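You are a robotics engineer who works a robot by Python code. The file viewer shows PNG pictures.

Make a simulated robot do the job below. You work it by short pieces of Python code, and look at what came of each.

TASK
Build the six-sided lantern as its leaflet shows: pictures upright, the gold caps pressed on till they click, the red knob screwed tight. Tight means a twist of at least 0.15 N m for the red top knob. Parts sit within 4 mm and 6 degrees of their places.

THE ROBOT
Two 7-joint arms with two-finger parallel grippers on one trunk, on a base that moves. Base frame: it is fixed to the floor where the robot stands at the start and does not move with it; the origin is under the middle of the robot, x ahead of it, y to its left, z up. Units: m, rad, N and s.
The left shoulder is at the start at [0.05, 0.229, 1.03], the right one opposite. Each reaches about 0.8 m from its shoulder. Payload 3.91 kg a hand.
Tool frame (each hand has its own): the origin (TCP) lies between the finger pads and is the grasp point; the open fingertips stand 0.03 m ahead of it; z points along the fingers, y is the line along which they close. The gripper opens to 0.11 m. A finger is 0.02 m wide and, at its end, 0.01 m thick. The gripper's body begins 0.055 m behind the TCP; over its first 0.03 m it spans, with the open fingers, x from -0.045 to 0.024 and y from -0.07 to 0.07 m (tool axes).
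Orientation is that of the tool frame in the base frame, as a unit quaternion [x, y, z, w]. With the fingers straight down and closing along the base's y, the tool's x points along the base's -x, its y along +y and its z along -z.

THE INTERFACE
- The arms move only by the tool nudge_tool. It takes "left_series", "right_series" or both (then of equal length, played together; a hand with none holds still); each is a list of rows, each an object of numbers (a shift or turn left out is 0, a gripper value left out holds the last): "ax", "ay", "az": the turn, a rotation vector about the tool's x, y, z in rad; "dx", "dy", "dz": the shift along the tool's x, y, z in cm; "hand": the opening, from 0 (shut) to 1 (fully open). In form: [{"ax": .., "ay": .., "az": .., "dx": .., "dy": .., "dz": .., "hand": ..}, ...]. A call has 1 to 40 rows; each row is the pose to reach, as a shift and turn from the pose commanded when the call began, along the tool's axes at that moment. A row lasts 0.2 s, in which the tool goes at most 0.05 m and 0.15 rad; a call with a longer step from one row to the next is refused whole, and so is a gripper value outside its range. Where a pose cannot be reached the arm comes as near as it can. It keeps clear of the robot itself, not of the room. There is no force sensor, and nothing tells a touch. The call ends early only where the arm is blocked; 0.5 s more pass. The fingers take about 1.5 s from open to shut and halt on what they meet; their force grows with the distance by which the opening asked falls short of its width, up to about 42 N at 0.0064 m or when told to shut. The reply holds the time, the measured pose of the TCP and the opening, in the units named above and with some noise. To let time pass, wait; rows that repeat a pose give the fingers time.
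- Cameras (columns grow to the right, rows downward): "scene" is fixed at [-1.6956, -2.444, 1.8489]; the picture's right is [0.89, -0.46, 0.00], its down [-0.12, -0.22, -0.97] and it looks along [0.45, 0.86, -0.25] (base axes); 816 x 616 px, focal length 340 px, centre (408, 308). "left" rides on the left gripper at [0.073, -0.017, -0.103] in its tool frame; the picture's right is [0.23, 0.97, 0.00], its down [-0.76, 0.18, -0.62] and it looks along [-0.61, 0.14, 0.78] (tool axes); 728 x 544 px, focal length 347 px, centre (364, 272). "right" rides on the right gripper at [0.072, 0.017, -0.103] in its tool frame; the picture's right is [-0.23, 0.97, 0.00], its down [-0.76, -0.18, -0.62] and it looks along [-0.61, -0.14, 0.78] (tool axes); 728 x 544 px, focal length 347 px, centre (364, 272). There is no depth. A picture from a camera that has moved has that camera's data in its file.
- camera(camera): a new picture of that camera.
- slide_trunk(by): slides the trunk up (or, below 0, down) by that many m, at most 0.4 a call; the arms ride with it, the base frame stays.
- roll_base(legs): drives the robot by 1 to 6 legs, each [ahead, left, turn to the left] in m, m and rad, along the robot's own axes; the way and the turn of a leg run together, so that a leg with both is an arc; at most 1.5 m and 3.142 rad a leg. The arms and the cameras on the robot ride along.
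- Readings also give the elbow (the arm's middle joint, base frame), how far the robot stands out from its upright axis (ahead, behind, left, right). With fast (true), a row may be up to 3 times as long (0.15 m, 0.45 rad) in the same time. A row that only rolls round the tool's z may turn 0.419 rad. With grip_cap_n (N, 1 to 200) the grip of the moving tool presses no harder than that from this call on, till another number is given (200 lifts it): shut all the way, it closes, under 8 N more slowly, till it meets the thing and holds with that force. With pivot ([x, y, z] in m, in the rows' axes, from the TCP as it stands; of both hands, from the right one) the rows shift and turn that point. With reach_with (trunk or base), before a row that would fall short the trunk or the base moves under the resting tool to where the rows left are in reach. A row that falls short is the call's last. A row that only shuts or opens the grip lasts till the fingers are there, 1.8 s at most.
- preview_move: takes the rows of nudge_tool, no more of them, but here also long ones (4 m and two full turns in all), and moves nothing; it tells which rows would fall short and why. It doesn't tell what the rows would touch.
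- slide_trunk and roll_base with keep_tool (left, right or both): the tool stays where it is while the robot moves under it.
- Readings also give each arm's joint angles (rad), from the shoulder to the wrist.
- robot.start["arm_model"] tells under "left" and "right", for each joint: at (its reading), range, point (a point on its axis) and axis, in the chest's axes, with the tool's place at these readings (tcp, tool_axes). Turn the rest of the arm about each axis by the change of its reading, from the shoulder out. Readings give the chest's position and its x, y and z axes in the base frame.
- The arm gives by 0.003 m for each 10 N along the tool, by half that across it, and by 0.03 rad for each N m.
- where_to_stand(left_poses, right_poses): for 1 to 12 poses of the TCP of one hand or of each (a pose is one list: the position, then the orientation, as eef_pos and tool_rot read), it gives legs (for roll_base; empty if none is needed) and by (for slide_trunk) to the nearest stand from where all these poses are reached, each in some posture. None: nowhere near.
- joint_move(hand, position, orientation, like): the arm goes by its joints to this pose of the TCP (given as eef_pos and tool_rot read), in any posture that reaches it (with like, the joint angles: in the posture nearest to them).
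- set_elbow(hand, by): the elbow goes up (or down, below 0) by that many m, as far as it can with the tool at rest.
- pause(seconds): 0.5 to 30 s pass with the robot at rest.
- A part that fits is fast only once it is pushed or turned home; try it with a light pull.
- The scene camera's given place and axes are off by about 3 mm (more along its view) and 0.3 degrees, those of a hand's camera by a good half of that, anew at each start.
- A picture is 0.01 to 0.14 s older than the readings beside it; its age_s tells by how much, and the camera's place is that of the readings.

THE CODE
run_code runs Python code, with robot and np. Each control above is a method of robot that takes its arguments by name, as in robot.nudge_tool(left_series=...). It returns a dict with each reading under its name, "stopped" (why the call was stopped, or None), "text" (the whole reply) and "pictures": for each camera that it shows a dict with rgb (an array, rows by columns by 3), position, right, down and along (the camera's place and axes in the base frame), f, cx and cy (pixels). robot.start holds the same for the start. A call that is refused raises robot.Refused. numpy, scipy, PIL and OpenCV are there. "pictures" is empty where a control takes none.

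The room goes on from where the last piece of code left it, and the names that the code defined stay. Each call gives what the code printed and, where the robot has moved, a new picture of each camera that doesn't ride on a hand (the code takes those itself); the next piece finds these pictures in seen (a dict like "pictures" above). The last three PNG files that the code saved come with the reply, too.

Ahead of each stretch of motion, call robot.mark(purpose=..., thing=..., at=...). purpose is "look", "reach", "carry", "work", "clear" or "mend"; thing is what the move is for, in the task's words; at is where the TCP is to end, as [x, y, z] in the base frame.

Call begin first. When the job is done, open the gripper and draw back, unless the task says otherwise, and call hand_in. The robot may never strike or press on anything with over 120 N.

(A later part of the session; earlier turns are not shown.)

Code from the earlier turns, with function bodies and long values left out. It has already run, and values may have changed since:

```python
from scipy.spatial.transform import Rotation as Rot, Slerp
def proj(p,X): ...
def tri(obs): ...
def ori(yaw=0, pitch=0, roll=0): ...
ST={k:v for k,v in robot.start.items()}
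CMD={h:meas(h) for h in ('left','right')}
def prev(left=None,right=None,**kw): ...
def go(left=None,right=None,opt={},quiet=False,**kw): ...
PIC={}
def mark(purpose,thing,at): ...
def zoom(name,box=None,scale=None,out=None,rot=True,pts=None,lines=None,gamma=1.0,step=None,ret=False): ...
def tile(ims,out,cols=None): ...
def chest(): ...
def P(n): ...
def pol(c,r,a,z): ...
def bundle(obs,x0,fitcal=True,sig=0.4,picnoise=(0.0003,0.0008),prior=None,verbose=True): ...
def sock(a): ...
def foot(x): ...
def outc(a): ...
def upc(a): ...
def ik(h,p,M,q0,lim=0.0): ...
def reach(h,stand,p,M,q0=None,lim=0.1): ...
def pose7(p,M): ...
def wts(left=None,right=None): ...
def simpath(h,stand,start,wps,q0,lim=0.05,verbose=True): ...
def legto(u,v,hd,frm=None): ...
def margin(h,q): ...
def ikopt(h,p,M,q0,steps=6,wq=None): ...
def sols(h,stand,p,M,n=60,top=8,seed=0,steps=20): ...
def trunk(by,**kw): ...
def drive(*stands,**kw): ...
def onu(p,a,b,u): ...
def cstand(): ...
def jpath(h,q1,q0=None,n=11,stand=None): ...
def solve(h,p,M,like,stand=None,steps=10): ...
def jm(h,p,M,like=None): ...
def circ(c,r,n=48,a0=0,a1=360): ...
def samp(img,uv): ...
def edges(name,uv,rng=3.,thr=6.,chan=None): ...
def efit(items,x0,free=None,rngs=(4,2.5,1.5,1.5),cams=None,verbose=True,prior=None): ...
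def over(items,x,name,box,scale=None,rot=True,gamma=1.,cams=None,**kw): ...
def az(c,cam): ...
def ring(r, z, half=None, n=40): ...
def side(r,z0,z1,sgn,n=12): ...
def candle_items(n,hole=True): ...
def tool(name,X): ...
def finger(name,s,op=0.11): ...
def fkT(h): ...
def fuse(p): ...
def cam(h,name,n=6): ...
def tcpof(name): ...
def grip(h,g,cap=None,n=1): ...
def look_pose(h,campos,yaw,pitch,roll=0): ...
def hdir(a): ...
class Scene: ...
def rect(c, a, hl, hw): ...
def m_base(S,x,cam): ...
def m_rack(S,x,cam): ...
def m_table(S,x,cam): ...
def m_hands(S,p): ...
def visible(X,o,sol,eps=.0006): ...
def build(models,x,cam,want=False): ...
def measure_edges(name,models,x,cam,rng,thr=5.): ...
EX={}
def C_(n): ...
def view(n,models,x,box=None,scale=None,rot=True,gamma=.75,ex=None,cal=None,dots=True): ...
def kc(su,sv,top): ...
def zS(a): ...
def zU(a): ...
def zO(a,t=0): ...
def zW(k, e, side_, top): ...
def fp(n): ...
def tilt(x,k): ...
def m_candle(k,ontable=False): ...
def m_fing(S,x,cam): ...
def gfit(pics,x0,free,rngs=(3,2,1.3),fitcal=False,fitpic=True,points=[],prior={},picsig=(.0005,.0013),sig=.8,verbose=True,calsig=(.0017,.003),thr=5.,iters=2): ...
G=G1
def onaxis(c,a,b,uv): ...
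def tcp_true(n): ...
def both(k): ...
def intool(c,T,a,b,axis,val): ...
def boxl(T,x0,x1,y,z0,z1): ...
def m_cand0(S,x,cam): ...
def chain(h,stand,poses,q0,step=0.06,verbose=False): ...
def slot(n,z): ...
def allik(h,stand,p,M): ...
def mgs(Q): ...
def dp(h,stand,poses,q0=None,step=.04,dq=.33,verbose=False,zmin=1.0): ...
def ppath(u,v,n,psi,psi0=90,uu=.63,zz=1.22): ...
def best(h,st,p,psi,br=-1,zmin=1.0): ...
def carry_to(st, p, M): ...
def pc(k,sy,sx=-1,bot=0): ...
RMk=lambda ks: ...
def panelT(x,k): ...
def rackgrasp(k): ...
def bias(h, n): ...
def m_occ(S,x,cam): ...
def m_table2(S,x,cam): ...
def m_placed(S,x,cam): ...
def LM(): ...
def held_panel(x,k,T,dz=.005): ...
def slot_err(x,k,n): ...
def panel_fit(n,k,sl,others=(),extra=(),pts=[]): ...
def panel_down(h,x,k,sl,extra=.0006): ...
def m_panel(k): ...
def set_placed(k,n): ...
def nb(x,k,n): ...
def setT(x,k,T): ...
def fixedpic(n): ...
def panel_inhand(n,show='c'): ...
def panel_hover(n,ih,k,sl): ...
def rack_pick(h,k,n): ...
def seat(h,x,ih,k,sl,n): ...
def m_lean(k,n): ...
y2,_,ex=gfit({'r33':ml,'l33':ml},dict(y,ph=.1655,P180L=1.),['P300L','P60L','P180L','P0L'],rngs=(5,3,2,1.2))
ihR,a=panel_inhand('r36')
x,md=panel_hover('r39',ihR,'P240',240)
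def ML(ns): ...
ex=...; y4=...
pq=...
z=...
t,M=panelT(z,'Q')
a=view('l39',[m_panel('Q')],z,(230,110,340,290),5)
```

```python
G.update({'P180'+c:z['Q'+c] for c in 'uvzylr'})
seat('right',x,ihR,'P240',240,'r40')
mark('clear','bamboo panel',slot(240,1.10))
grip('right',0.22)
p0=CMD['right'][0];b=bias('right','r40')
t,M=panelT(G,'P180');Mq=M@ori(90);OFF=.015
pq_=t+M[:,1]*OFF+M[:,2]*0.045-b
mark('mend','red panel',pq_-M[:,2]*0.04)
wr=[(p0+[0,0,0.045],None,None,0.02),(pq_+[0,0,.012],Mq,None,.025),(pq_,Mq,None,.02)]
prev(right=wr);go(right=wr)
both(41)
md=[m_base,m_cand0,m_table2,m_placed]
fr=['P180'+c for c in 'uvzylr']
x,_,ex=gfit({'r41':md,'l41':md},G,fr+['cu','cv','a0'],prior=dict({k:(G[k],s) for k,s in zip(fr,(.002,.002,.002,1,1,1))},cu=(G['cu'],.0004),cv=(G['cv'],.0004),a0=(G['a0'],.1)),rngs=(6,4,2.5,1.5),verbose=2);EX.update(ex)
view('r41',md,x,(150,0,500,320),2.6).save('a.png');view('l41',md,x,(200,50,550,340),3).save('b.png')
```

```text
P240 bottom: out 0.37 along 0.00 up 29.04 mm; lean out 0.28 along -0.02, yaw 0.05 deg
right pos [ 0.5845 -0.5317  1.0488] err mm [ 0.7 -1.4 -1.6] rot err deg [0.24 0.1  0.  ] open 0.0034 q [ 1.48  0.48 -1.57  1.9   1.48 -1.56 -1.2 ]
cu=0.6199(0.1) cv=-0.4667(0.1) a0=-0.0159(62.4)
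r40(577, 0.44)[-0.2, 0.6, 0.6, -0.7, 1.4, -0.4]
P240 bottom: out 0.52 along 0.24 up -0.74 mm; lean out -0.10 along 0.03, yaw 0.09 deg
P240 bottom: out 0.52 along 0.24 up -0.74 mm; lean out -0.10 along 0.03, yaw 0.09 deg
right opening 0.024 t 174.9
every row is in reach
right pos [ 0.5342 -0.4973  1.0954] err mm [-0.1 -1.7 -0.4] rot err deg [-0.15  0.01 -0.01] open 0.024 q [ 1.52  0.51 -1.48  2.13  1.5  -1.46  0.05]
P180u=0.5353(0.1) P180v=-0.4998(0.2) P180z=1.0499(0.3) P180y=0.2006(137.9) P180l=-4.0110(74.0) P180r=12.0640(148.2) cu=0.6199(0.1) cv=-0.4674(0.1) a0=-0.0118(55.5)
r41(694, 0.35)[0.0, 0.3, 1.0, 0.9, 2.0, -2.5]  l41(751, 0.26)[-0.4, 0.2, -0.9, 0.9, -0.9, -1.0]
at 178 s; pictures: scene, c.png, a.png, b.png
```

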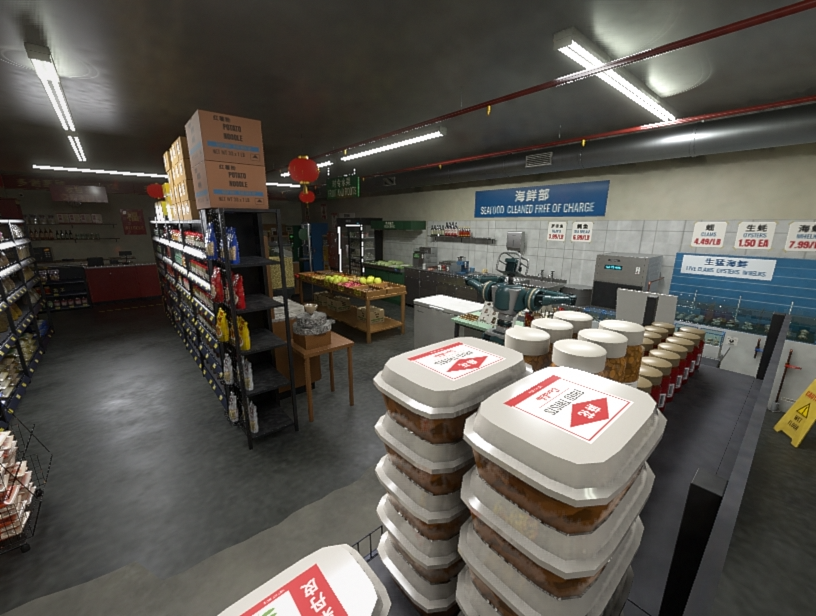

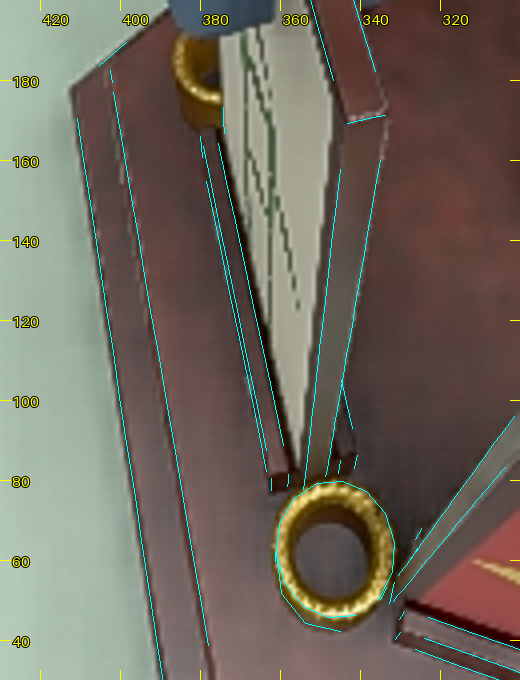

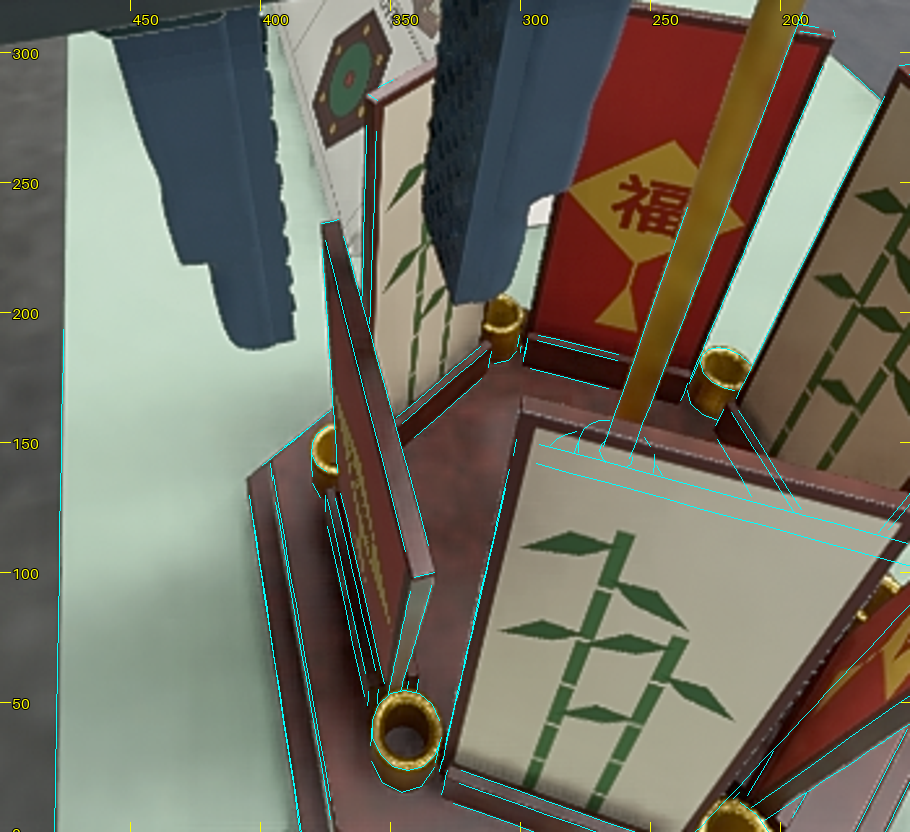

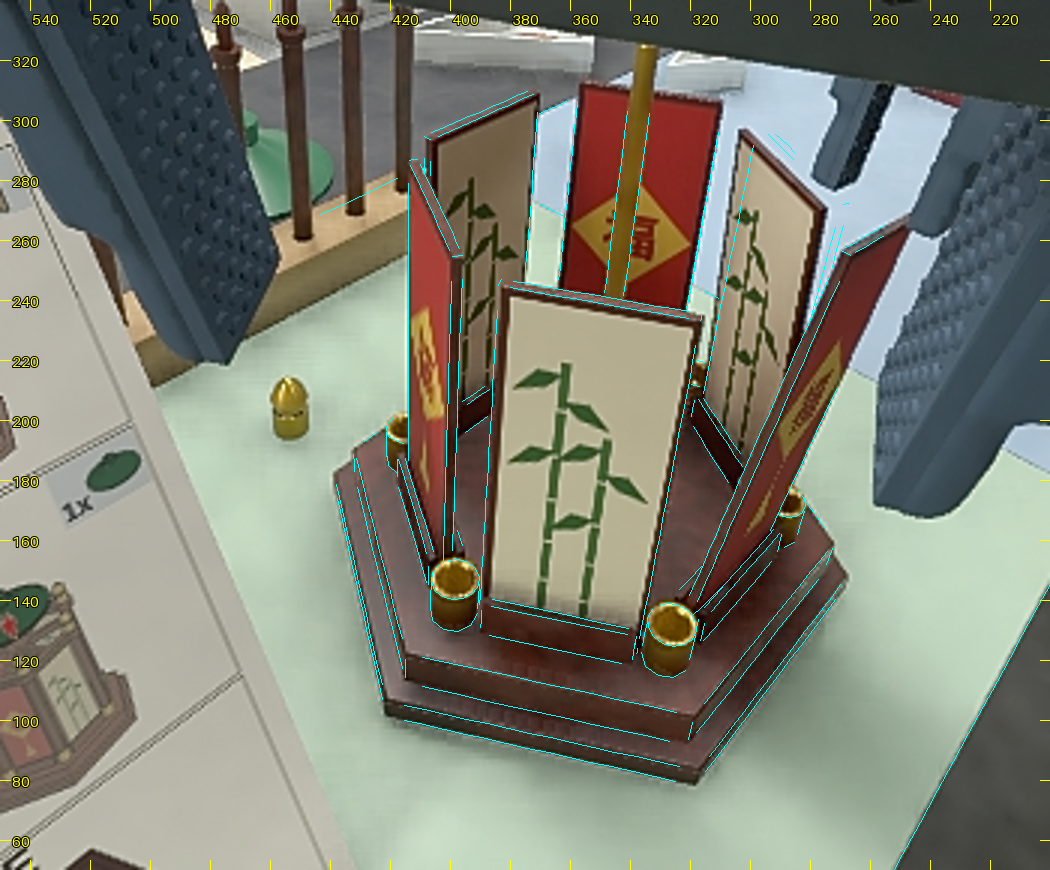

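```python
G.update({k:x[k] for k in fr})
t,M=panelT(G,'P180');b=bias('right','r41');print(b*1e3)
Mq=M@ori(90);pg=t+M[:,1]*OFF+M[:,2]*0.006-b
mark('mend','red panel',pg)
go(right=[(pg,Mq,None,.015)])
grip('right',0,cap=15)
piv=t+M@np.array([0,-G['pw']/2,-G['ph']]);print('pivot',piv)
piv2=slot(180,G['zt']+G['h2'])+[0,-G['pw']/2,0.0003]
wr=[]
for s in(1/3,2/3,1.):
    D=Rot.from_rotvec(Rot.from_matrix(M.T).as_rotvec()*s).as_matrix();pv=piv+(piv2-piv)*min(1,1.5*s)
    wr.append((pv+D@(pg+b-piv)-b,D@Mq,None,.007))
mark('mend','red panel',wr[-1][0])
go(right=wr)
both(42)
set_placed('P180',180)
x,_,ex=gfit({'r42':md,'l42':md},G,fr+['cu','cv','a0'],prior=dict({k:(G[k],s) for k,s in zip(fr,(.002,.002,.002,1,1,1))},cu=(G['cu'],.0004),cv=(G['cv'],.0004),a0=(G['a0'],.1)),rngs=(6,4,2.5,1.5),verbose=2);EX.update(ex)
slot_err(x,'P180',180)
view('r42',md,x,(150,0,500,320),2.6).save('a.png');view('l42',md,x,(200,50,550,340),3).save('b.png')
```

```text
[-0.3716 -0.0824 -1.0571]
right pos [ 0.5334 -0.4875  1.0592] err mm [-1.6 -1.2 -0.7] rot err deg [ 0.17  0.09 -0.37] open 0.024 q [ 1.45  0.49 -1.53  2.12  1.39 -1.4   0.05]
right opening 0.0027 t 180.7
pivot [ 0.547  -0.4961  0.8818]
right pos [ 0.5457 -0.4532  1.0519] err mm [-1.1 -1.  -0.8] rot err deg [ 0.14 -0.18 -0.09] open 0.0028 q [ 1.5   0.24 -1.58  1.87  1.49 -1.56  0.05]
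P180u=0.5452(0.1) P180v=-0.4678(0.2) P180z=1.0453(0.5) P180y=179.5750(192.6) P180l=0.3024(75.3) P180r=-0.2852(103.8) cu=0.6199(0.1) cv=-0.4672(0.1) a0=-0.0511(53.8)
r42(579, 0.43)[0.1, -0.0, 0.1, 0.9, 1.9, -0.7]  l42(672, 0.31)[-0.1, -0.0, -1.1, 1.8, 0.1, 0.0]
P180 bottom: out 0.13 along -0.11 up 0.03 mm; lean out 0.30 along 0.28, yaw -0.37 deg
at 183 s; pictures: scene, a.png, b.png
```

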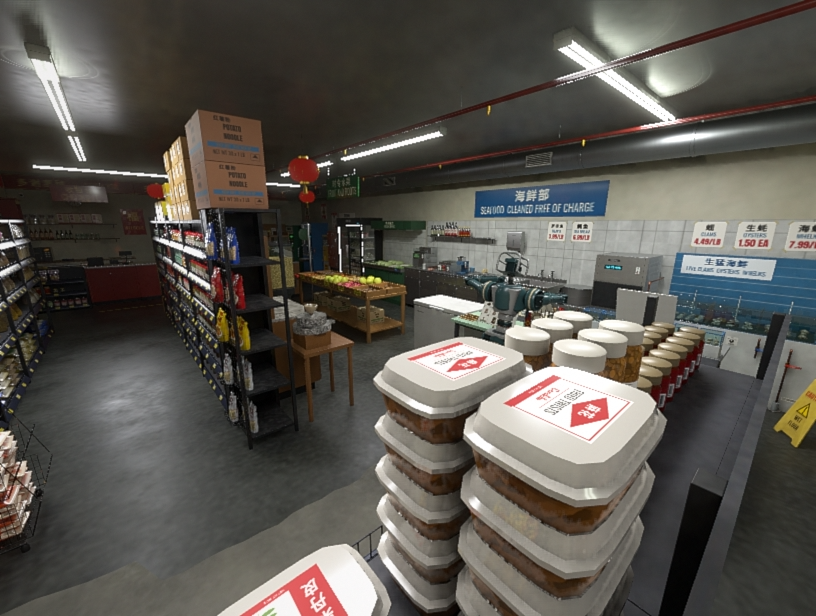

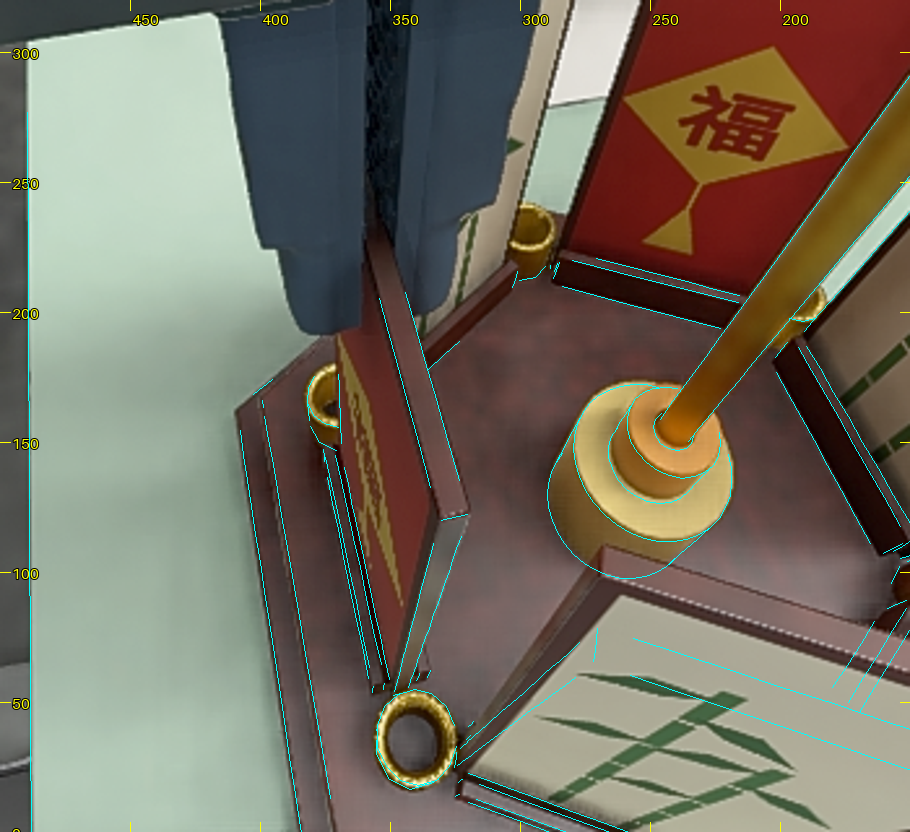

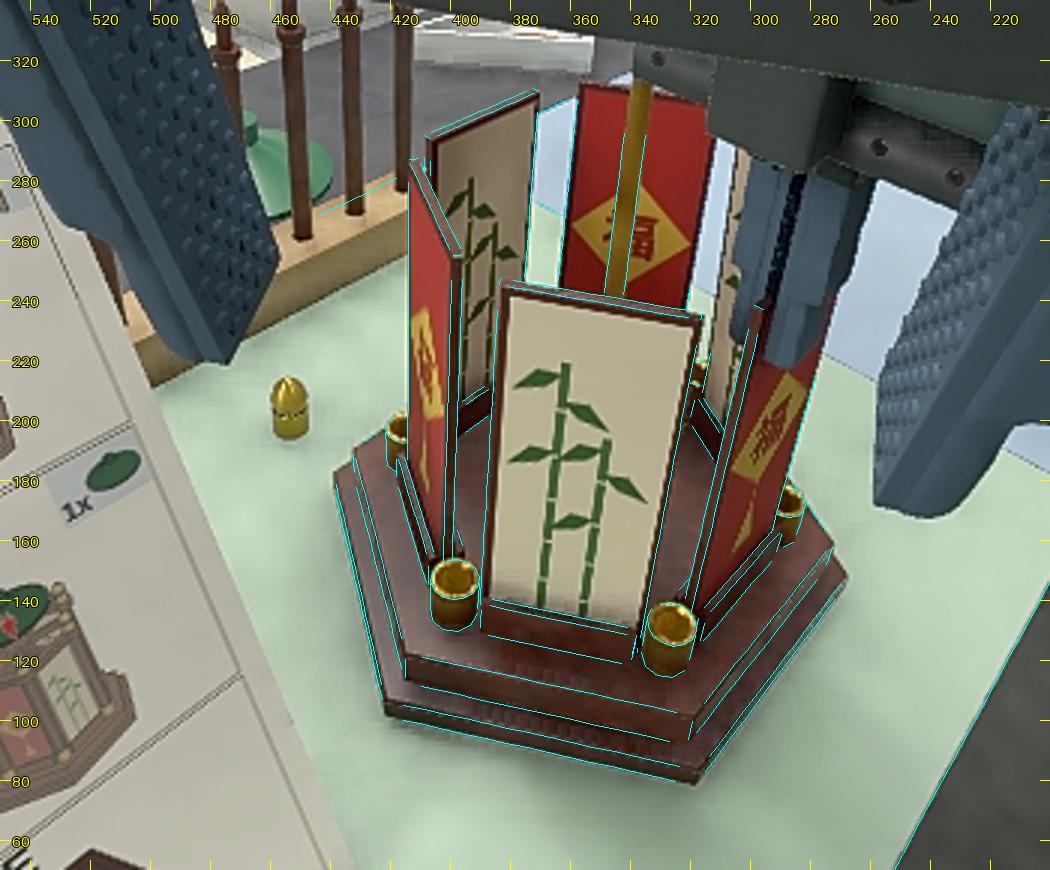

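```python
mark('clear','red panel',CMD['right'][0]+[0,0,.1])
grip('right',0.075)
p0=CMD['right'][0]
go(right=[(p0+[0,0,0.032],None,0.075,0.012),(p0+[0.0,-0.01,0.115],None,0.25)],ease=False)
both(43)
y4.update(P180L=0.,P180o=0.,P180s=0.,P240L=-2.8,P120L=0.3,P300L=2.8)
y4,_,ex=gfit({n:ML((300,60,180,0,120,240)) for n in('l43','r43')},y4,['P%dL'%n for n in range(0,360,60)],rngs=(5,3,2,1.2),verbose=2);EX.update(ex)
tile([view('l43',ML((300,60,180,0,120,240)),y4,(220,50,480,340),2.6),view('r43',ML((300,60,180,0,120,240)),y4,(150,0,450,300),2.6)],'a')
zoom('r8',(540,10,728,200),6,out='b',rot=False,gamma=.6)
```

```text
right opening 0.0081 t 183.1
right pos [ 0.5467 -0.4625  1.1665] err mm [-0.1 -0.3 -1.2] rot err deg [ 0.07 -0.09 -0.18] open 0.027 q [ 1.68  0.26 -1.4   1.85  1.73 -1.74  0.04]
P0L=-0.8153(76.3) P60L=-0.0138(61.1) P120L=0.0733(89.3) P180L=-0.1997(53.1) P240L=-2.9471(51.2) P300L=3.0604(41.7)
l43(803, 0.36)[-0.2, -0.0, -1.1, 1.3, -0.9, -0.4]  r43(940, 0.4)[0.2, 0.3, -0.2, 0.3, -0.5, -1.4]
at 185 s; pictures: scene, a.png, b.png
```

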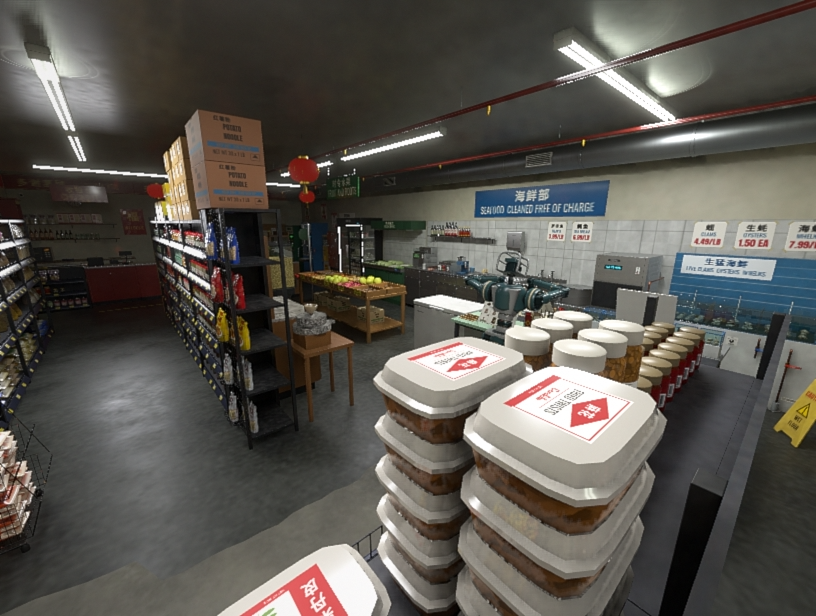

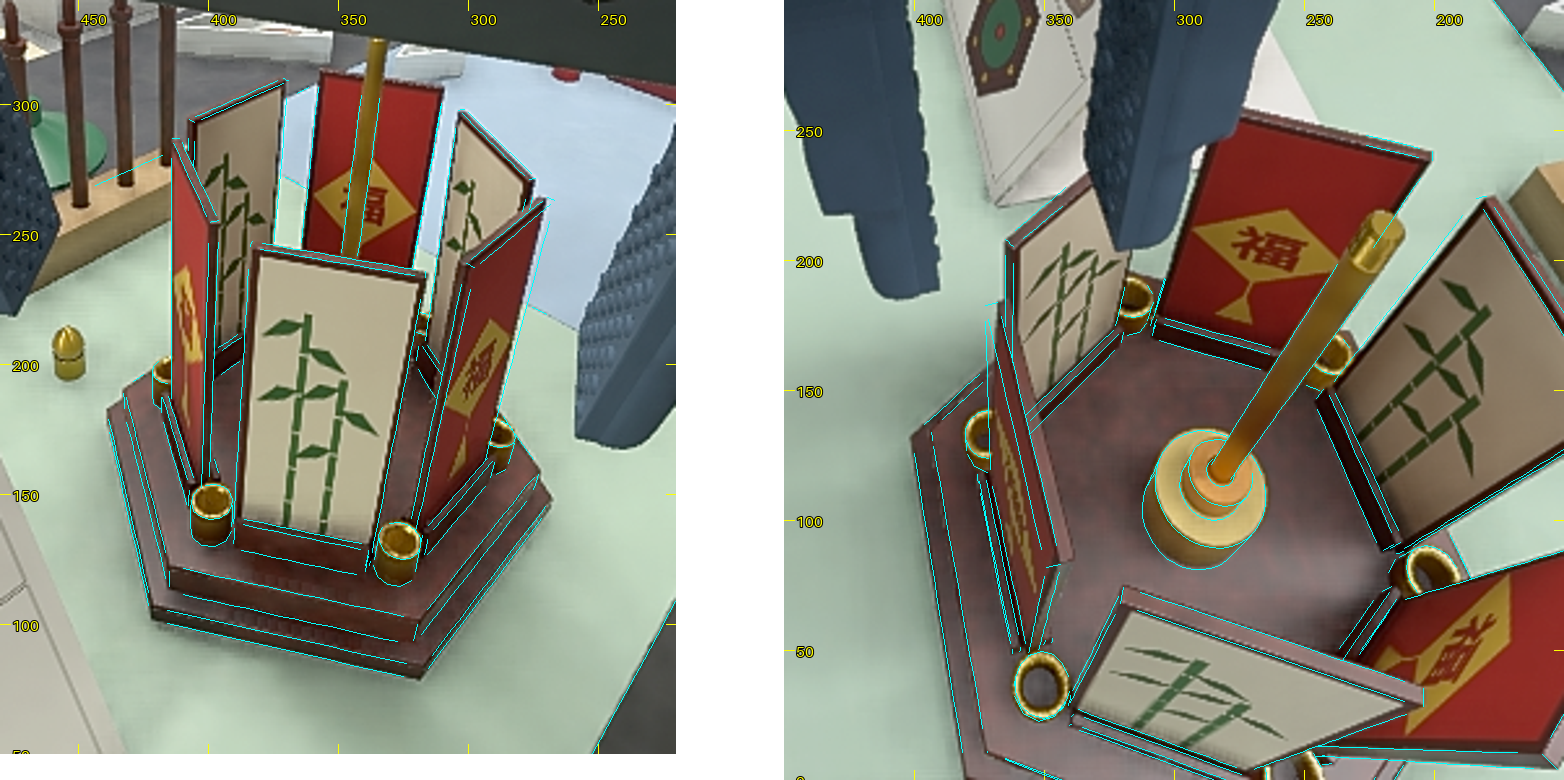

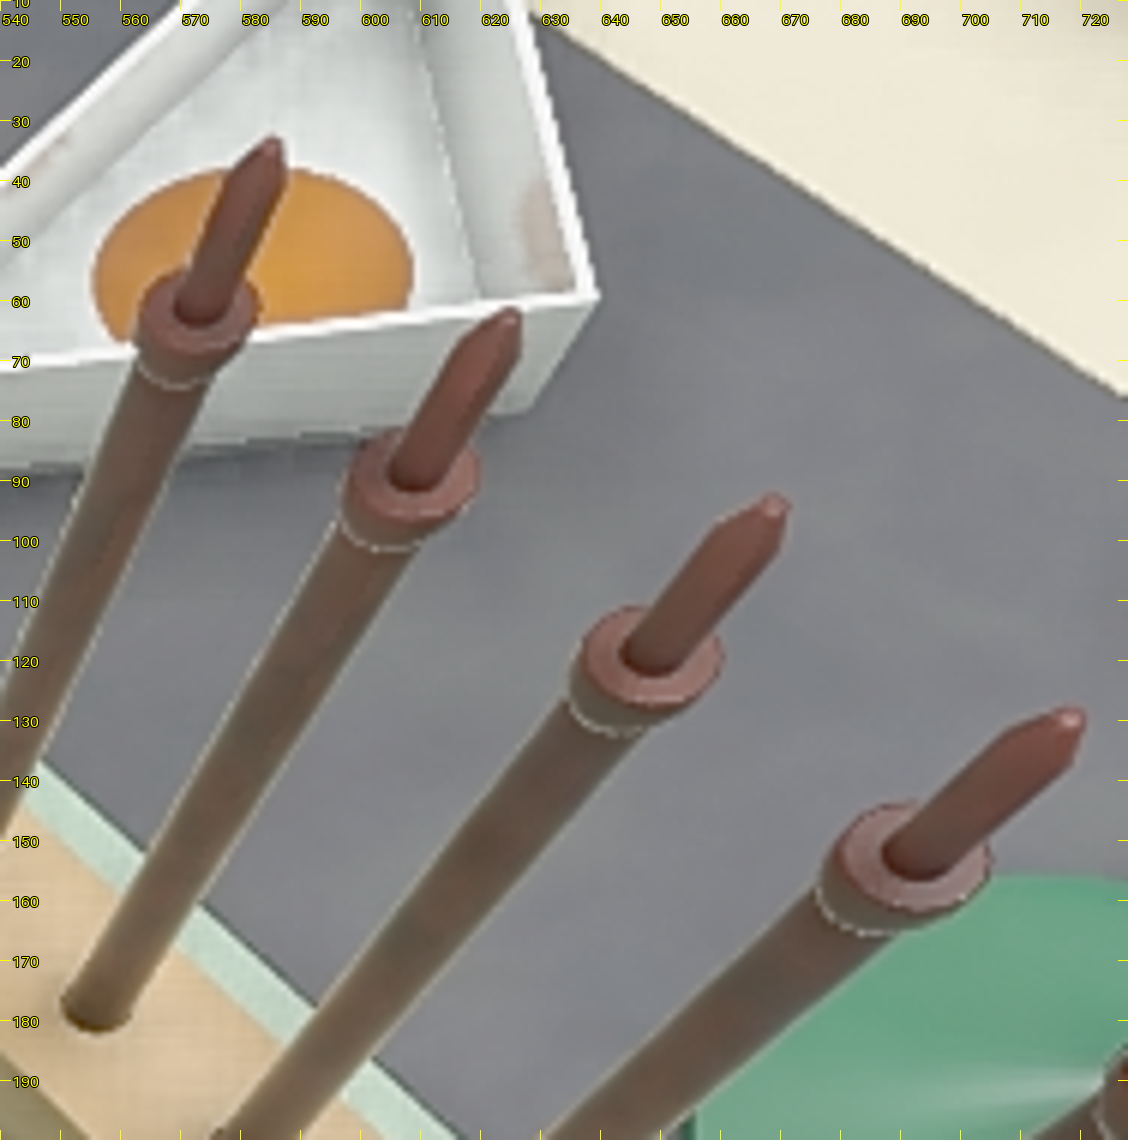

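```python
def postT(x,k): return np.array([x[k+'u'],x[k+'v'],x[k+'z']+(x['qz'] if k[0]=='K' else 0)]),tilt(x,k)   # origin: the collar's top
def m_post(k,length=None):
    def f(S,x,cam):
        T=postT(x,k);Lq=length or x['ql']
        S.cyl((0,0),x['qs'],-Lq,-x['qch'],cam,24,0,0 if length else 12,'post',T=T);S.cyl((0,0),x['qc'],-x['qch'],0,cam,3,16,16,'post',T=T)
        S.cyl((0,0),x['qp'],0,x['qph'],cam,6,0,10,'post',T=T)
    return f
def ptip(k): return lambda x:postT(x,k)[0]+postT(x,k)[1][:,2]*x['qt']
tips={'l7':[(446.3,269.8),(419,267),(393,264),(367,261),(342.5,259.5),(318.5,256.8)],'r8':[(585.3,34),(625,62.7),(668.7,94.5),(718.3,130)]}
G.update(qz=0.,qs=.0055,qc=.008,qch=.006,qp=.0035,qph=.019,qt=.025,ql=.165)
for i in range(6): G.update({'K%du'%i:G['ku'],'K%dv'%i:G['kv']+.1-.04*i,'K%dz'%i:1.018,'K%da'%i:0.,'K%db'%i:0.})
pk=[(n,ptip('K%d'%i),uv,.7) for n,l in tips.items() for i,uv in enumerate(l)]
pk+=[('r8',(lambda k:lambda x:postT(x,k)[0])('K%d'%i),uv,.7) for i,uv in enumerate([(573.2,61),(608.3,88),(648.7,119.2),(692.3,152.6)])]
pk+=[('l7',(lambda k:lambda x:postT(x,k)[0])('K%d'%i),uv,.7) for i,uv in enumerate([(447.5,253),(421,250.5),(395,248.5),(370,246.3),(345,243.3),(321,241.3)])]
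KF=['K%d%s'%(i,c) for i in range(6) for c in 'uv']
x,_,_=gfit({'l7':[],'r8':[]},G,KF+['qz','qt'],points=pk,rngs=(10,5,3),fitpic=False,prior={k:(G[k],.003) for k in KF})
def m_rackbox(S,x,cam): S.prism(rect((x['ku'],x['kv']),x['ka'],x['kl'],x['kw']),x['zt'],x['zt']+x['kh'],[24,6,24,6],'rack',vert=5)
KM=[m_rackbox]+[m_post('K%d'%i,.14) for i in range(6)]
KA=['K%d%s'%(i,c) for i in range(6) for c in 'ab']
for i in range(6): x['K%da'%i]=-(x['K%dv'%i]-G['K%dv'%i])/.14;x['K%db'%i]=(x['K%du'%i]-G['K%du'%i])/.14
x,_,ex=gfit({n:KM for n in('l7','r7','r8','r9','r3','r18','r26')},x,KF+KA+['qz','qt','qs','qc','qch','qp'],points=pk,rngs=(2.5,1.5,1.2),prior={k:(0,.01) for k in KA})
view('r8',KM,x,(500,10,728,300),3.5,rot=False,ex=ex).save('a.png')
```

```text
K0u=0.8657(0.6) K0v=-0.3796(0.4) K1u=0.8655(0.6) K1v=-0.4197(0.4) K2u=0.8653(0.6) K2v=-0.4601(0.4) K3u=0.8653(0.6) K3v=-0.5002(0.3) K4u=0.8648(2.1) K4v=-0.5403(0.9) K5u=0.8649(2.1) K5v=-0.5801(1.0) qz=-0.0017(0.5) qt=0.0252(0.3)
l7(24, 0.2)  r8(16, 0.2)
K0u=0.8647(0.2) K0v=-0.3803(0.2) K1u=0.8647(0.2) K1v=-0.4203(0.2) K2u=0.8646(0.2) K2v=-0.4603(0.2) K3u=0.8646(0.2) K3v=-0.5003(0.2) K4u=0.8646(0.2) K4v=-0.5403(0.2) K5u=0.8647(0.2) K5v=-0.5802(0.2) K0a=0.0003(2.2) K0b=0.0001(2.6) K1a=0.0006(1.9) K1b=-0.0013(2.5) K2a=0.0010(1.6) K2b=-0.0015(2.6) K3a=0.0004(1.5) K3b=-0.0011(2.5) K4a=0.0008(1.6) K4b=-0.0003(2.6) K5a=0.0014(1.9) K5b=-0.0007(2.7) qz=-0.0007(0.2) qt=0.0248(0.2) qs=0.0054(0.0) qc=0.0078(0.0) qch=0.0063(0.1) qp=0.0037(0.0)
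l7(653, 0.19)  r7(583, 0.18)  r8(471, 0.2)  r9(433, 0.19)  r3(605, 0.17)  r18(151, 0.18)  r26(135, 0.18)
at 185 s; pictures: a.png
```

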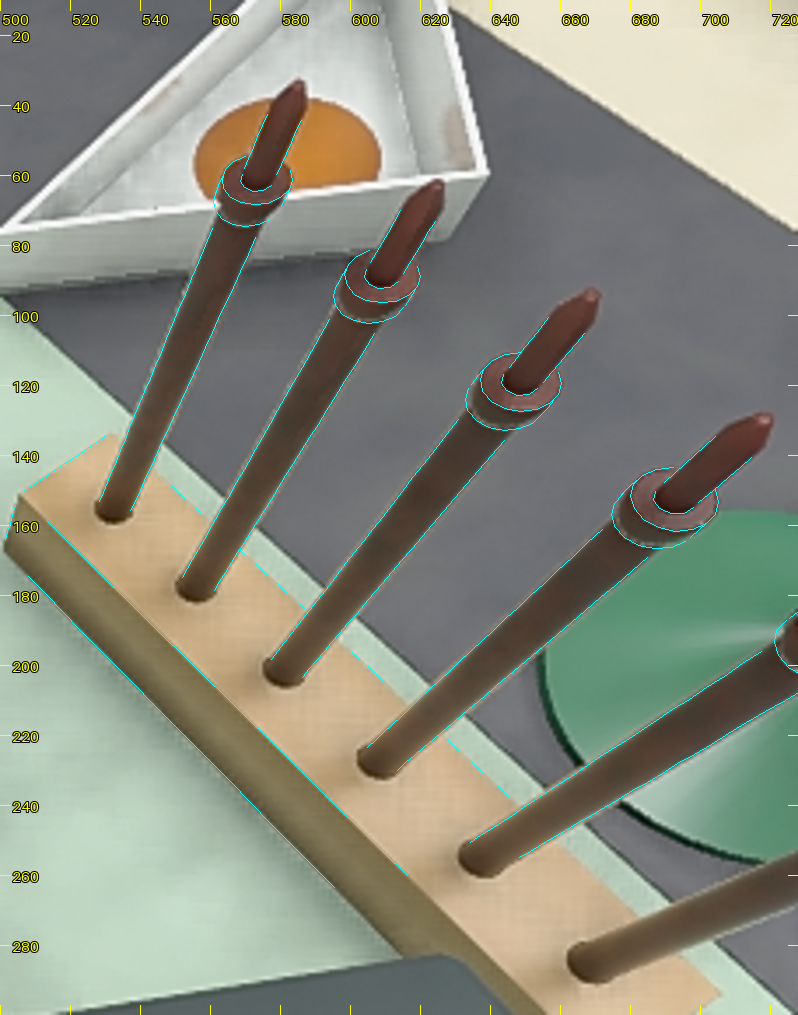

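```python
EX.update(ex);G.update(x)
for i in range(6): G.update({'K%da'%i:0.,'K%db'%i:0.})
def sockp(a,z): return pol((G['cu'],G['cv']),G['rs'],a+G['a0'],z)
for st in((.26,-.48,0,1.268),(.28,-.48,0,1.268)):
    print(st,[[best('right',st,[.8647,-.58+.04*i,z],ps)[0] for z in(1.05,1.10)] for i,ps in((0,120),(1,90),(2,60))],[[best('right',st,sockp(a,z),ps)[0] for z in(1.078,1.13)] for a,ps in((330,150),(270,90),(210,30),(210,60))],best('right',st,[.5,-.56,1.12],45)[0])
print(wts(right=[([.88,-.50,1.05],ori(90))],left=[([.88,-.44,1.05],ori(-90))]))
print(wts(right=[([.90,-.50,1.05],ori(90))],left=[([.90,-.44,1.05],ori(-90))]))
c=C_('l18');print('leg points',[onaxis(c,a,b,(.187+.1,-.466+.1)) for a,b in((100,120),(140,110),(200,95))])
```

```text
(0.26, -0.48, 0, 1.268) [[0.58, 0.56], [0.48, 0.47], [0.34, 0.35]] [[0.68, 0.65], [0.45, 0.46], [0.3, 0.32], [0.3, 0.32]] 0.07
(0.28, -0.48, 0, 1.268) [[0.63, 0.59], [0.55, 0.54], [0.44, 0.43]] [[0.68, 0.66], [0.38, 0.4], [0.24, 0.26], [0.24, 0.26]] 0.01
legs: None
by: None
legs: None
by: None
leg points [array([ 0.2436, -0.2977,  0.8223]), array([ 0.2475, -0.3073,  0.7267]), array([ 0.2585, -0.3287,  0.5054])]
at 185 s; pictures: scene
```

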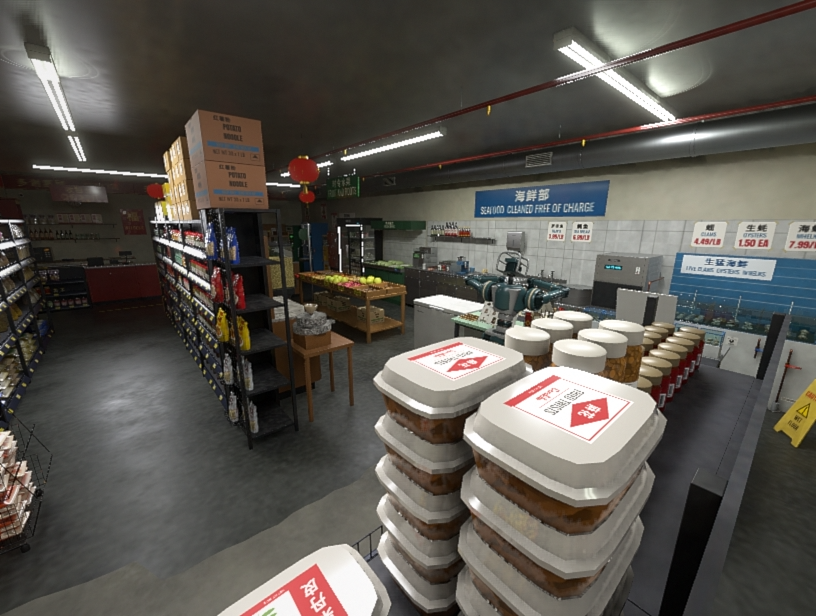

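```python
for u in(.84,.87,.89,.92,.95):
    print(u,wts(right=[([u,-.70,1.07],ori(0))],left=[([u,-.24,1.07],ori(0))]))
print(wts(right=[([.865,-.54,1.05],ori(90)),(sockp(210,1.08),ori(30))],left=[([.865,-.42,1.05],ori(-90)),(sockp(150,1.08),ori(-30))]))
```

```text
0.84 (array([ 0.262, -0.466, -0.051]), 0.0, [[0.075, 0.0, 0.0]])
0.87 (array([ 0.262, -0.466, -0.051]), 0.0, [[0.075, 0.0, 0.0]])
0.89 (array([ 0.262, -0.466, -0.051]), 0.0, [[0.075, 0.0, 0.0]])
0.92 legs: None
by: None
0.95 legs: None
by: None
legs: None
by: None
at 185 s; pictures: scene
```

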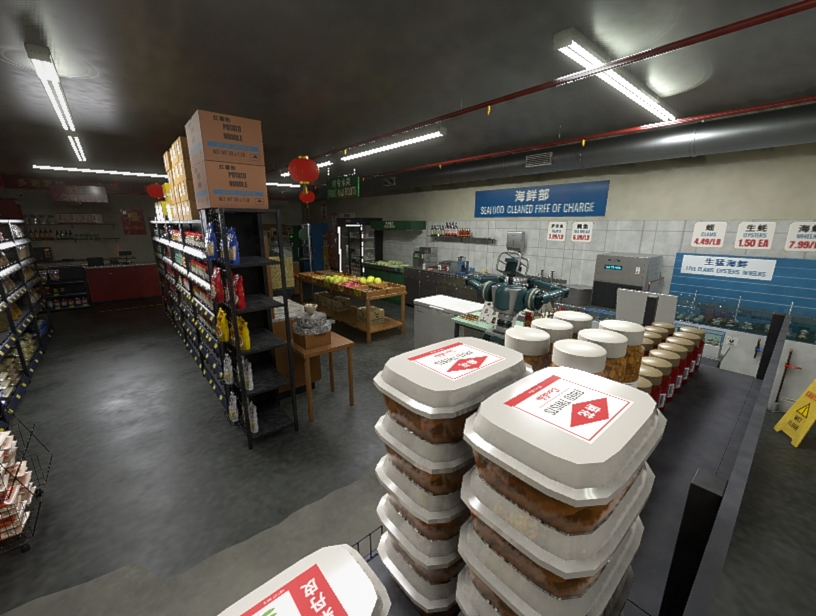

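```python
def set_lean(n,L):
    k='P%d'%n;set_placed(k,n);s=np.sin(np.radians(L))*G['ph']-.0003*np.sign(L)*(abs(L)>2);G[k+'u']+=s*hdir(n)[0];G[k+'v']+=s*hdir(n)[1];G[k+'l']=L
for n,L_ in((0,-.8),(60,0),(120,0),(180,-.8),(240,-2.95),(300,3.06)): set_lean(n,L_)
INK=list(range(6));POSTS=[]
def m_kposts(S,x,cam):
    for i in INK: m_post('K%d'%i,.132)(S,x,cam)
def m_posts(S,x,cam):
    for k in POSTS: m_post(k,.14)(S,x,cam)
def LM(): return [m_base,m_cand0,m_rackbox,m_kposts,m_table2,m_placed,m_posts]
def kpos(i): return np.array([G['K%du'%i],G['K%dv'%i],G['K%dz'%i]+G['qz']+.0325])
SP=(0.262,-0.478,0)
mark('reach','post',kpos(5))
drive(SP)
wr=[([0.75,-0.55,1.16],ori(110)),(kpos(5)+[0,0,.06],ori(130),0.22),(kpos(5)+[0,0,.033],None,None,.02)]
prev(right=wr);go(right=wr)
both(44)
def rackfit(n):
    x,_,ex=gfit({n:[m_rackbox,m_kposts,m_table2]},G,['ku','kv'],prior=dict(ku=(G['ku'],.0003),kv=(G['kv'],.0003)),rngs=(4,2.5,1.5,1.2),verbose=2);EX.update(ex)
    b=bias(PIC[n]['hand'],n);print('bias',b*1e3);return b
b=rackfit('r44')
view('r44',LM(),G,(150,0,560,330),2.6).save('a.png');zoom('l44',out='b')
```

```text
base None [ 0.2636 -0.4797 -0.2803] stands out [0.415, 0.295, 0.582, 0.342]
every row is in reach
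right pos [ 0.8652 -0.581   1.0826] err mm [ 0.5 -0.8 -0.2] rot err deg [-0.32 -0.08 -0.2 ] open 0.0242 q [ 1.55  0.21 -1.5   0.89  1.51 -1.61 -1.59]
ku=0.8644(0.2) kv=-0.4798(0.2)
r44(205, 0.38)[0.3, -0.2, 0.5, -1.0, -0.2, 1.6]
bias [ 0.0386 -0.5243 -0.7481]
at 188 s; pictures: scene, a.png, b.png
```

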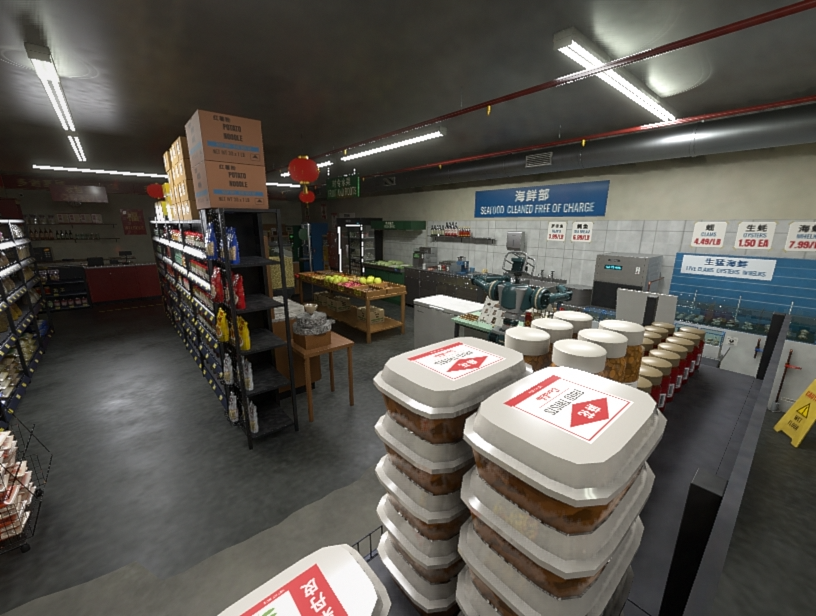

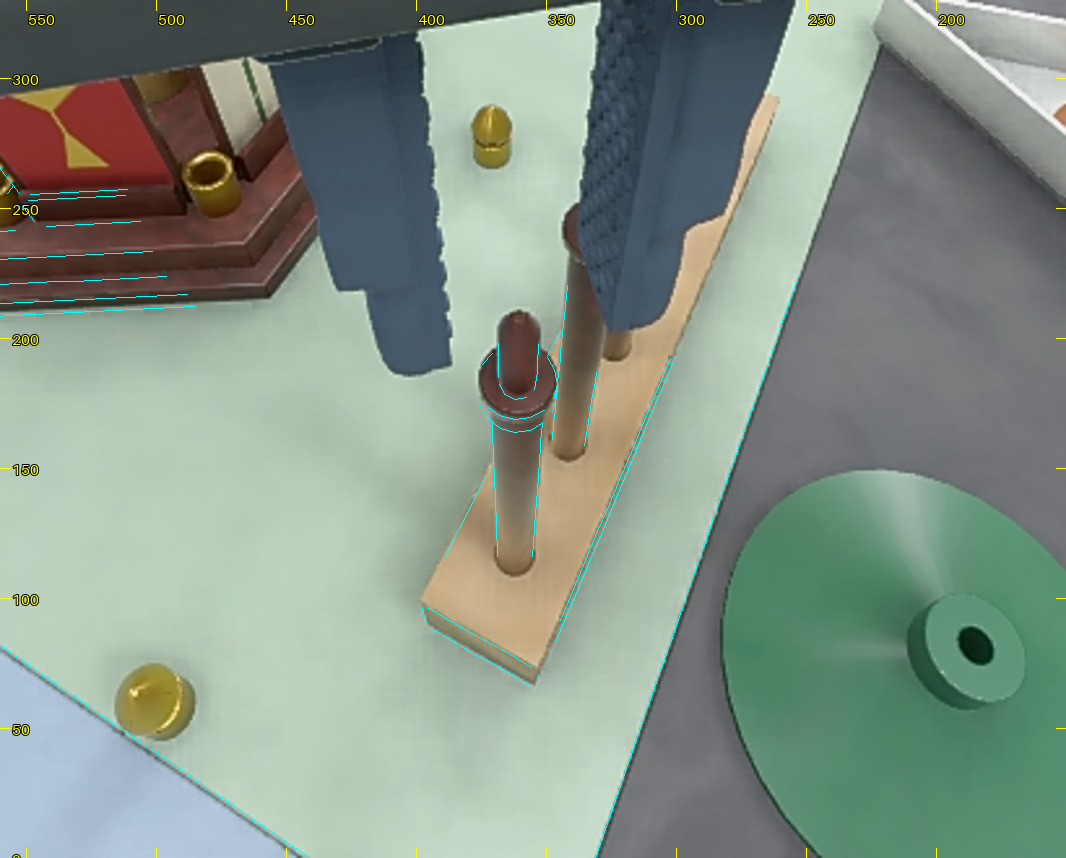

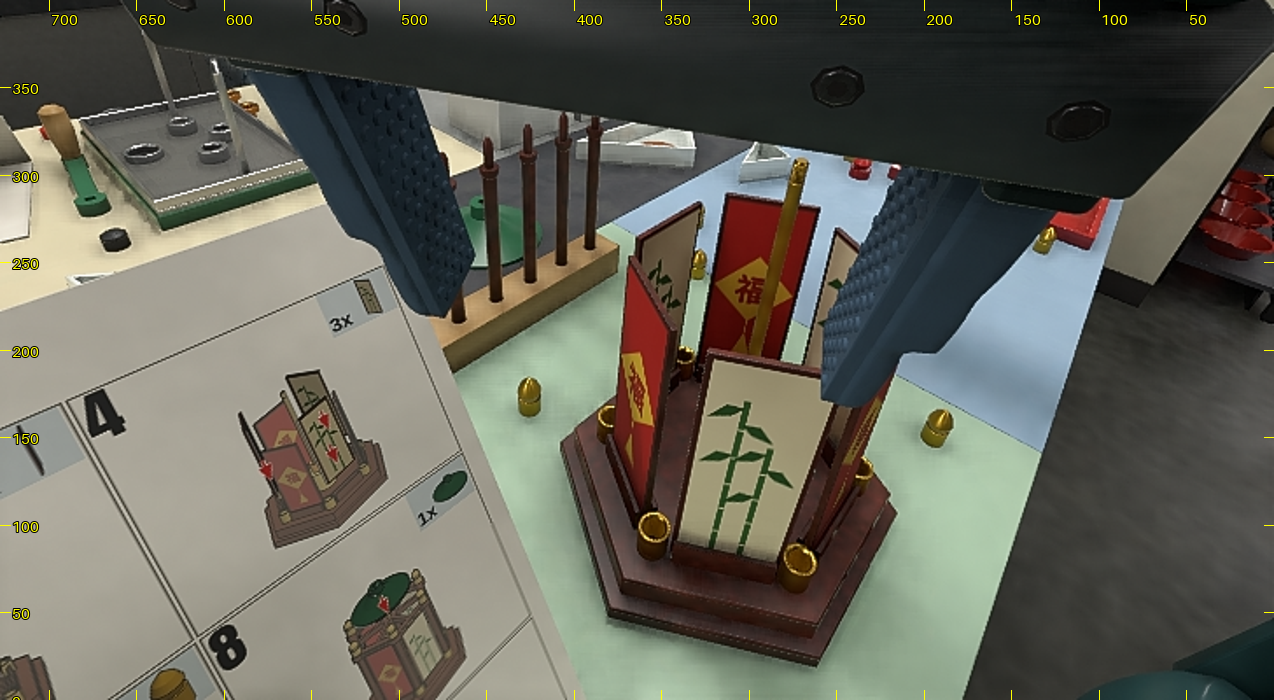

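```python
def post_pick(h,i,b):
    pg=kpos(i)-b*[1,1,.7]
    go(**{h:[(pg,None,None,.015)]});grip(h,0,cap=25);INK.remove(i)
    assert .005<ST[h+'_opening']<.0085
    return pg
pg=post_pick('right',5,b)
cam('right','r45')
mark('carry','post',sockp(330,1.0785))
go(right=[(pg+[0,0,.045],None,None,.012),(pg+[-.03,0,.075],ori(134),None,.03)])
both(46)
t,M=PIC['r46']['tcp'];c=t+M[:,2]*.0325
x=dict(G,Hu=c[0],Hv=c[1],Hz=c[2],Ha=0.,Hb=0.)
tile([view('r46',[m_post('H')],x,(325,80,395,240),5),view('l46',[m_post('H')],x,(340,230,400,340),7)],'a')
```

```text
right pos [ 0.8651 -0.5812  1.0507] err mm [ 0.5 -1.5  0.3] rot err deg [-0.16 -0.04 -0.34] open 0.0242 q [ 1.49  0.21 -1.51  0.89  1.48 -1.56 -1.58]
right opening 0.0065 t 190.7
right pos [ 0.8356 -0.5803  1.1251] err mm [ 1.  -0.7 -0.3] rot err deg [ 0.06  0.1  -0.1 ] open 0.0065 q [ 1.58  0.3  -1.44  1.1   1.52 -1.69 -1.53]
at 193 s; pictures: scene, a.png
```

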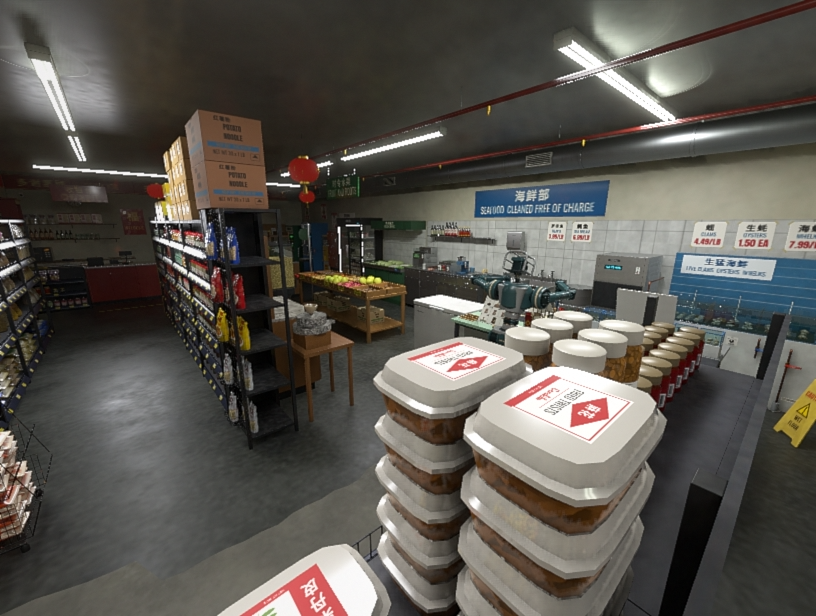

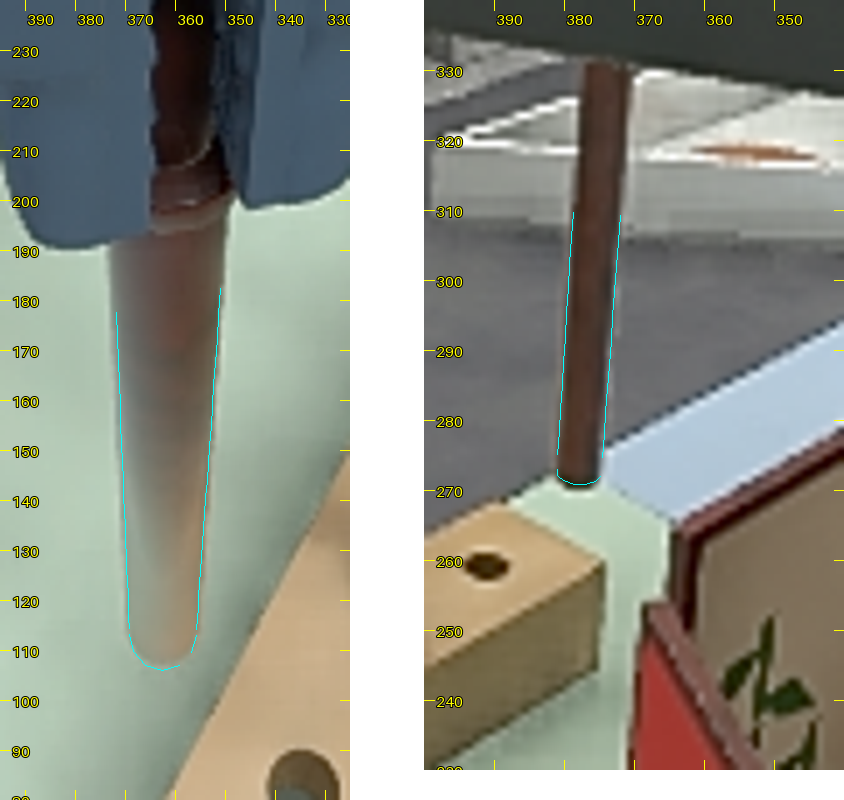

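```python
hp=['H'+c for c in 'uvzab'];pri={k:(x[k],s) for k,s in zip(hp,(.0006,.0006,.0005,.004,.004))}
md=LM()+[m_post('H')]
x,_,ex=gfit({'r46':md,'l46':md},x,hp+['ql'],prior=pri,rngs=(3,2,1.2),verbose=2,thr=3.);EX.update(ex)
G['ql']=.166
def inhand_post(n,x):
    t,M=tcp_true(n);T=postT(x,'H');top=M.T@(T[0]-t);ax=M.T@T[1][:,2];print('in hand top',top*1e3,'bottom',(top-ax*G['ql'])*1e3);return top,ax
ihp=inhand_post('r46',x)
def set_post(x,k,top,ax): x.update({k+'u':top[0],k+'v':top[1],k+'z':top[2],k+'a':-ax[1],k+'b':ax[0]})
def post_hover(n,ih,a,refit=True,others=()):
    x=dict(G);t,M=PIC[n]['tcp'];set_post(x,'H',t+M@ih[0],M@ih[1])
    S=Scene();S.want=True;S.solid(circ((0,0,0),.007,10,0,324),-G['ql']-.001,0,postT(x,'H'));PIC[n]['occ']=S.sol
    x,_,ex=gfit({m:LM() for m in(n,)+tuple(others)},x,['cu','cv','a0'],prior=dict(cu=(G['cu'],.0004),cv=(G['cv'],.0004),a0=(G['a0'],.1)),rngs=(4,2.5,1.5,1.2),verbose=2);EX.update(ex);PIC[n]['occ']=[]
    t,M=tcp_true(n);set_post(x,'H',t+M@ih[0],M@ih[1]);post_err(x,a);return x
def post_err(x,a):
    T=postT(x,'H');bt=T[0]-T[1][:,2]*x['ql'];tg=pol((x['cu'],x['cv']),x['rs'],a+x['a0'],x['zt']+x['h2'])
    print('post bottom - socket floor mm',np.round((bt-tg)*1e3,2),'lean deg',np.round(np.degrees(T[1][:2,2]),2));return bt,tg,T[1][:,2]
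ZH=.908+G['ql']+.0325
wr=[(sockp(330,ZH+.012)+.03*hdir(330),ori(150)),(sockp(330,ZH+.005)+.004*hdir(330),None,None,.02),(sockp(330,ZH),None,None,.008)]
prev(right=wr);go(right=wr)
both(47)
x=post_hover('r47',ihp,330)
tile([view('r47',LM()+[m_post('H')],x,(325,75,400,200),7),zoom('r47',(325,75,400,200),7,ret=True,gamma=.7)],'a')
```

```text
Hu=0.8356(0.3) Hv=-0.5797(0.5) Hz=1.0927(0.5) Ha=0.0004(3.2) Hb=0.0011(2.7) ql=0.1662(1.1)
r46(558, 0.4)[0.3, -0.3, 1.1, 0.2, -0.2, -1.0]  l46(1143, 0.29)[0.3, 0.0, -0.0, 0.3, -1.1, 1.2]
in hand top [ 0.4598 -0.149  31.4416] bottom [  0.5101   0.0586 197.4415]
every row is in reach
right pos [ 0.6945 -0.511   1.1045] err mm [ 0.8 -1.2 -2. ] rot err deg [ 0.11 -0.04 -0.14] open 0.0065 q [ 1.52  0.35 -1.44  1.7   1.53 -1.69 -1.26]
cu=0.6194(0.1) cv=-0.4672(0.1) a0=-0.0403(73.7)
r47(557, 0.42)[-0.1, 0.7, 0.1, -1.6, -0.4, 1.3]
post bottom - socket floor mm [ 1.43 -0.07 27.83] lean deg [ 0.06 -0.06]
at 194 s; pictures: scene, a.png
```

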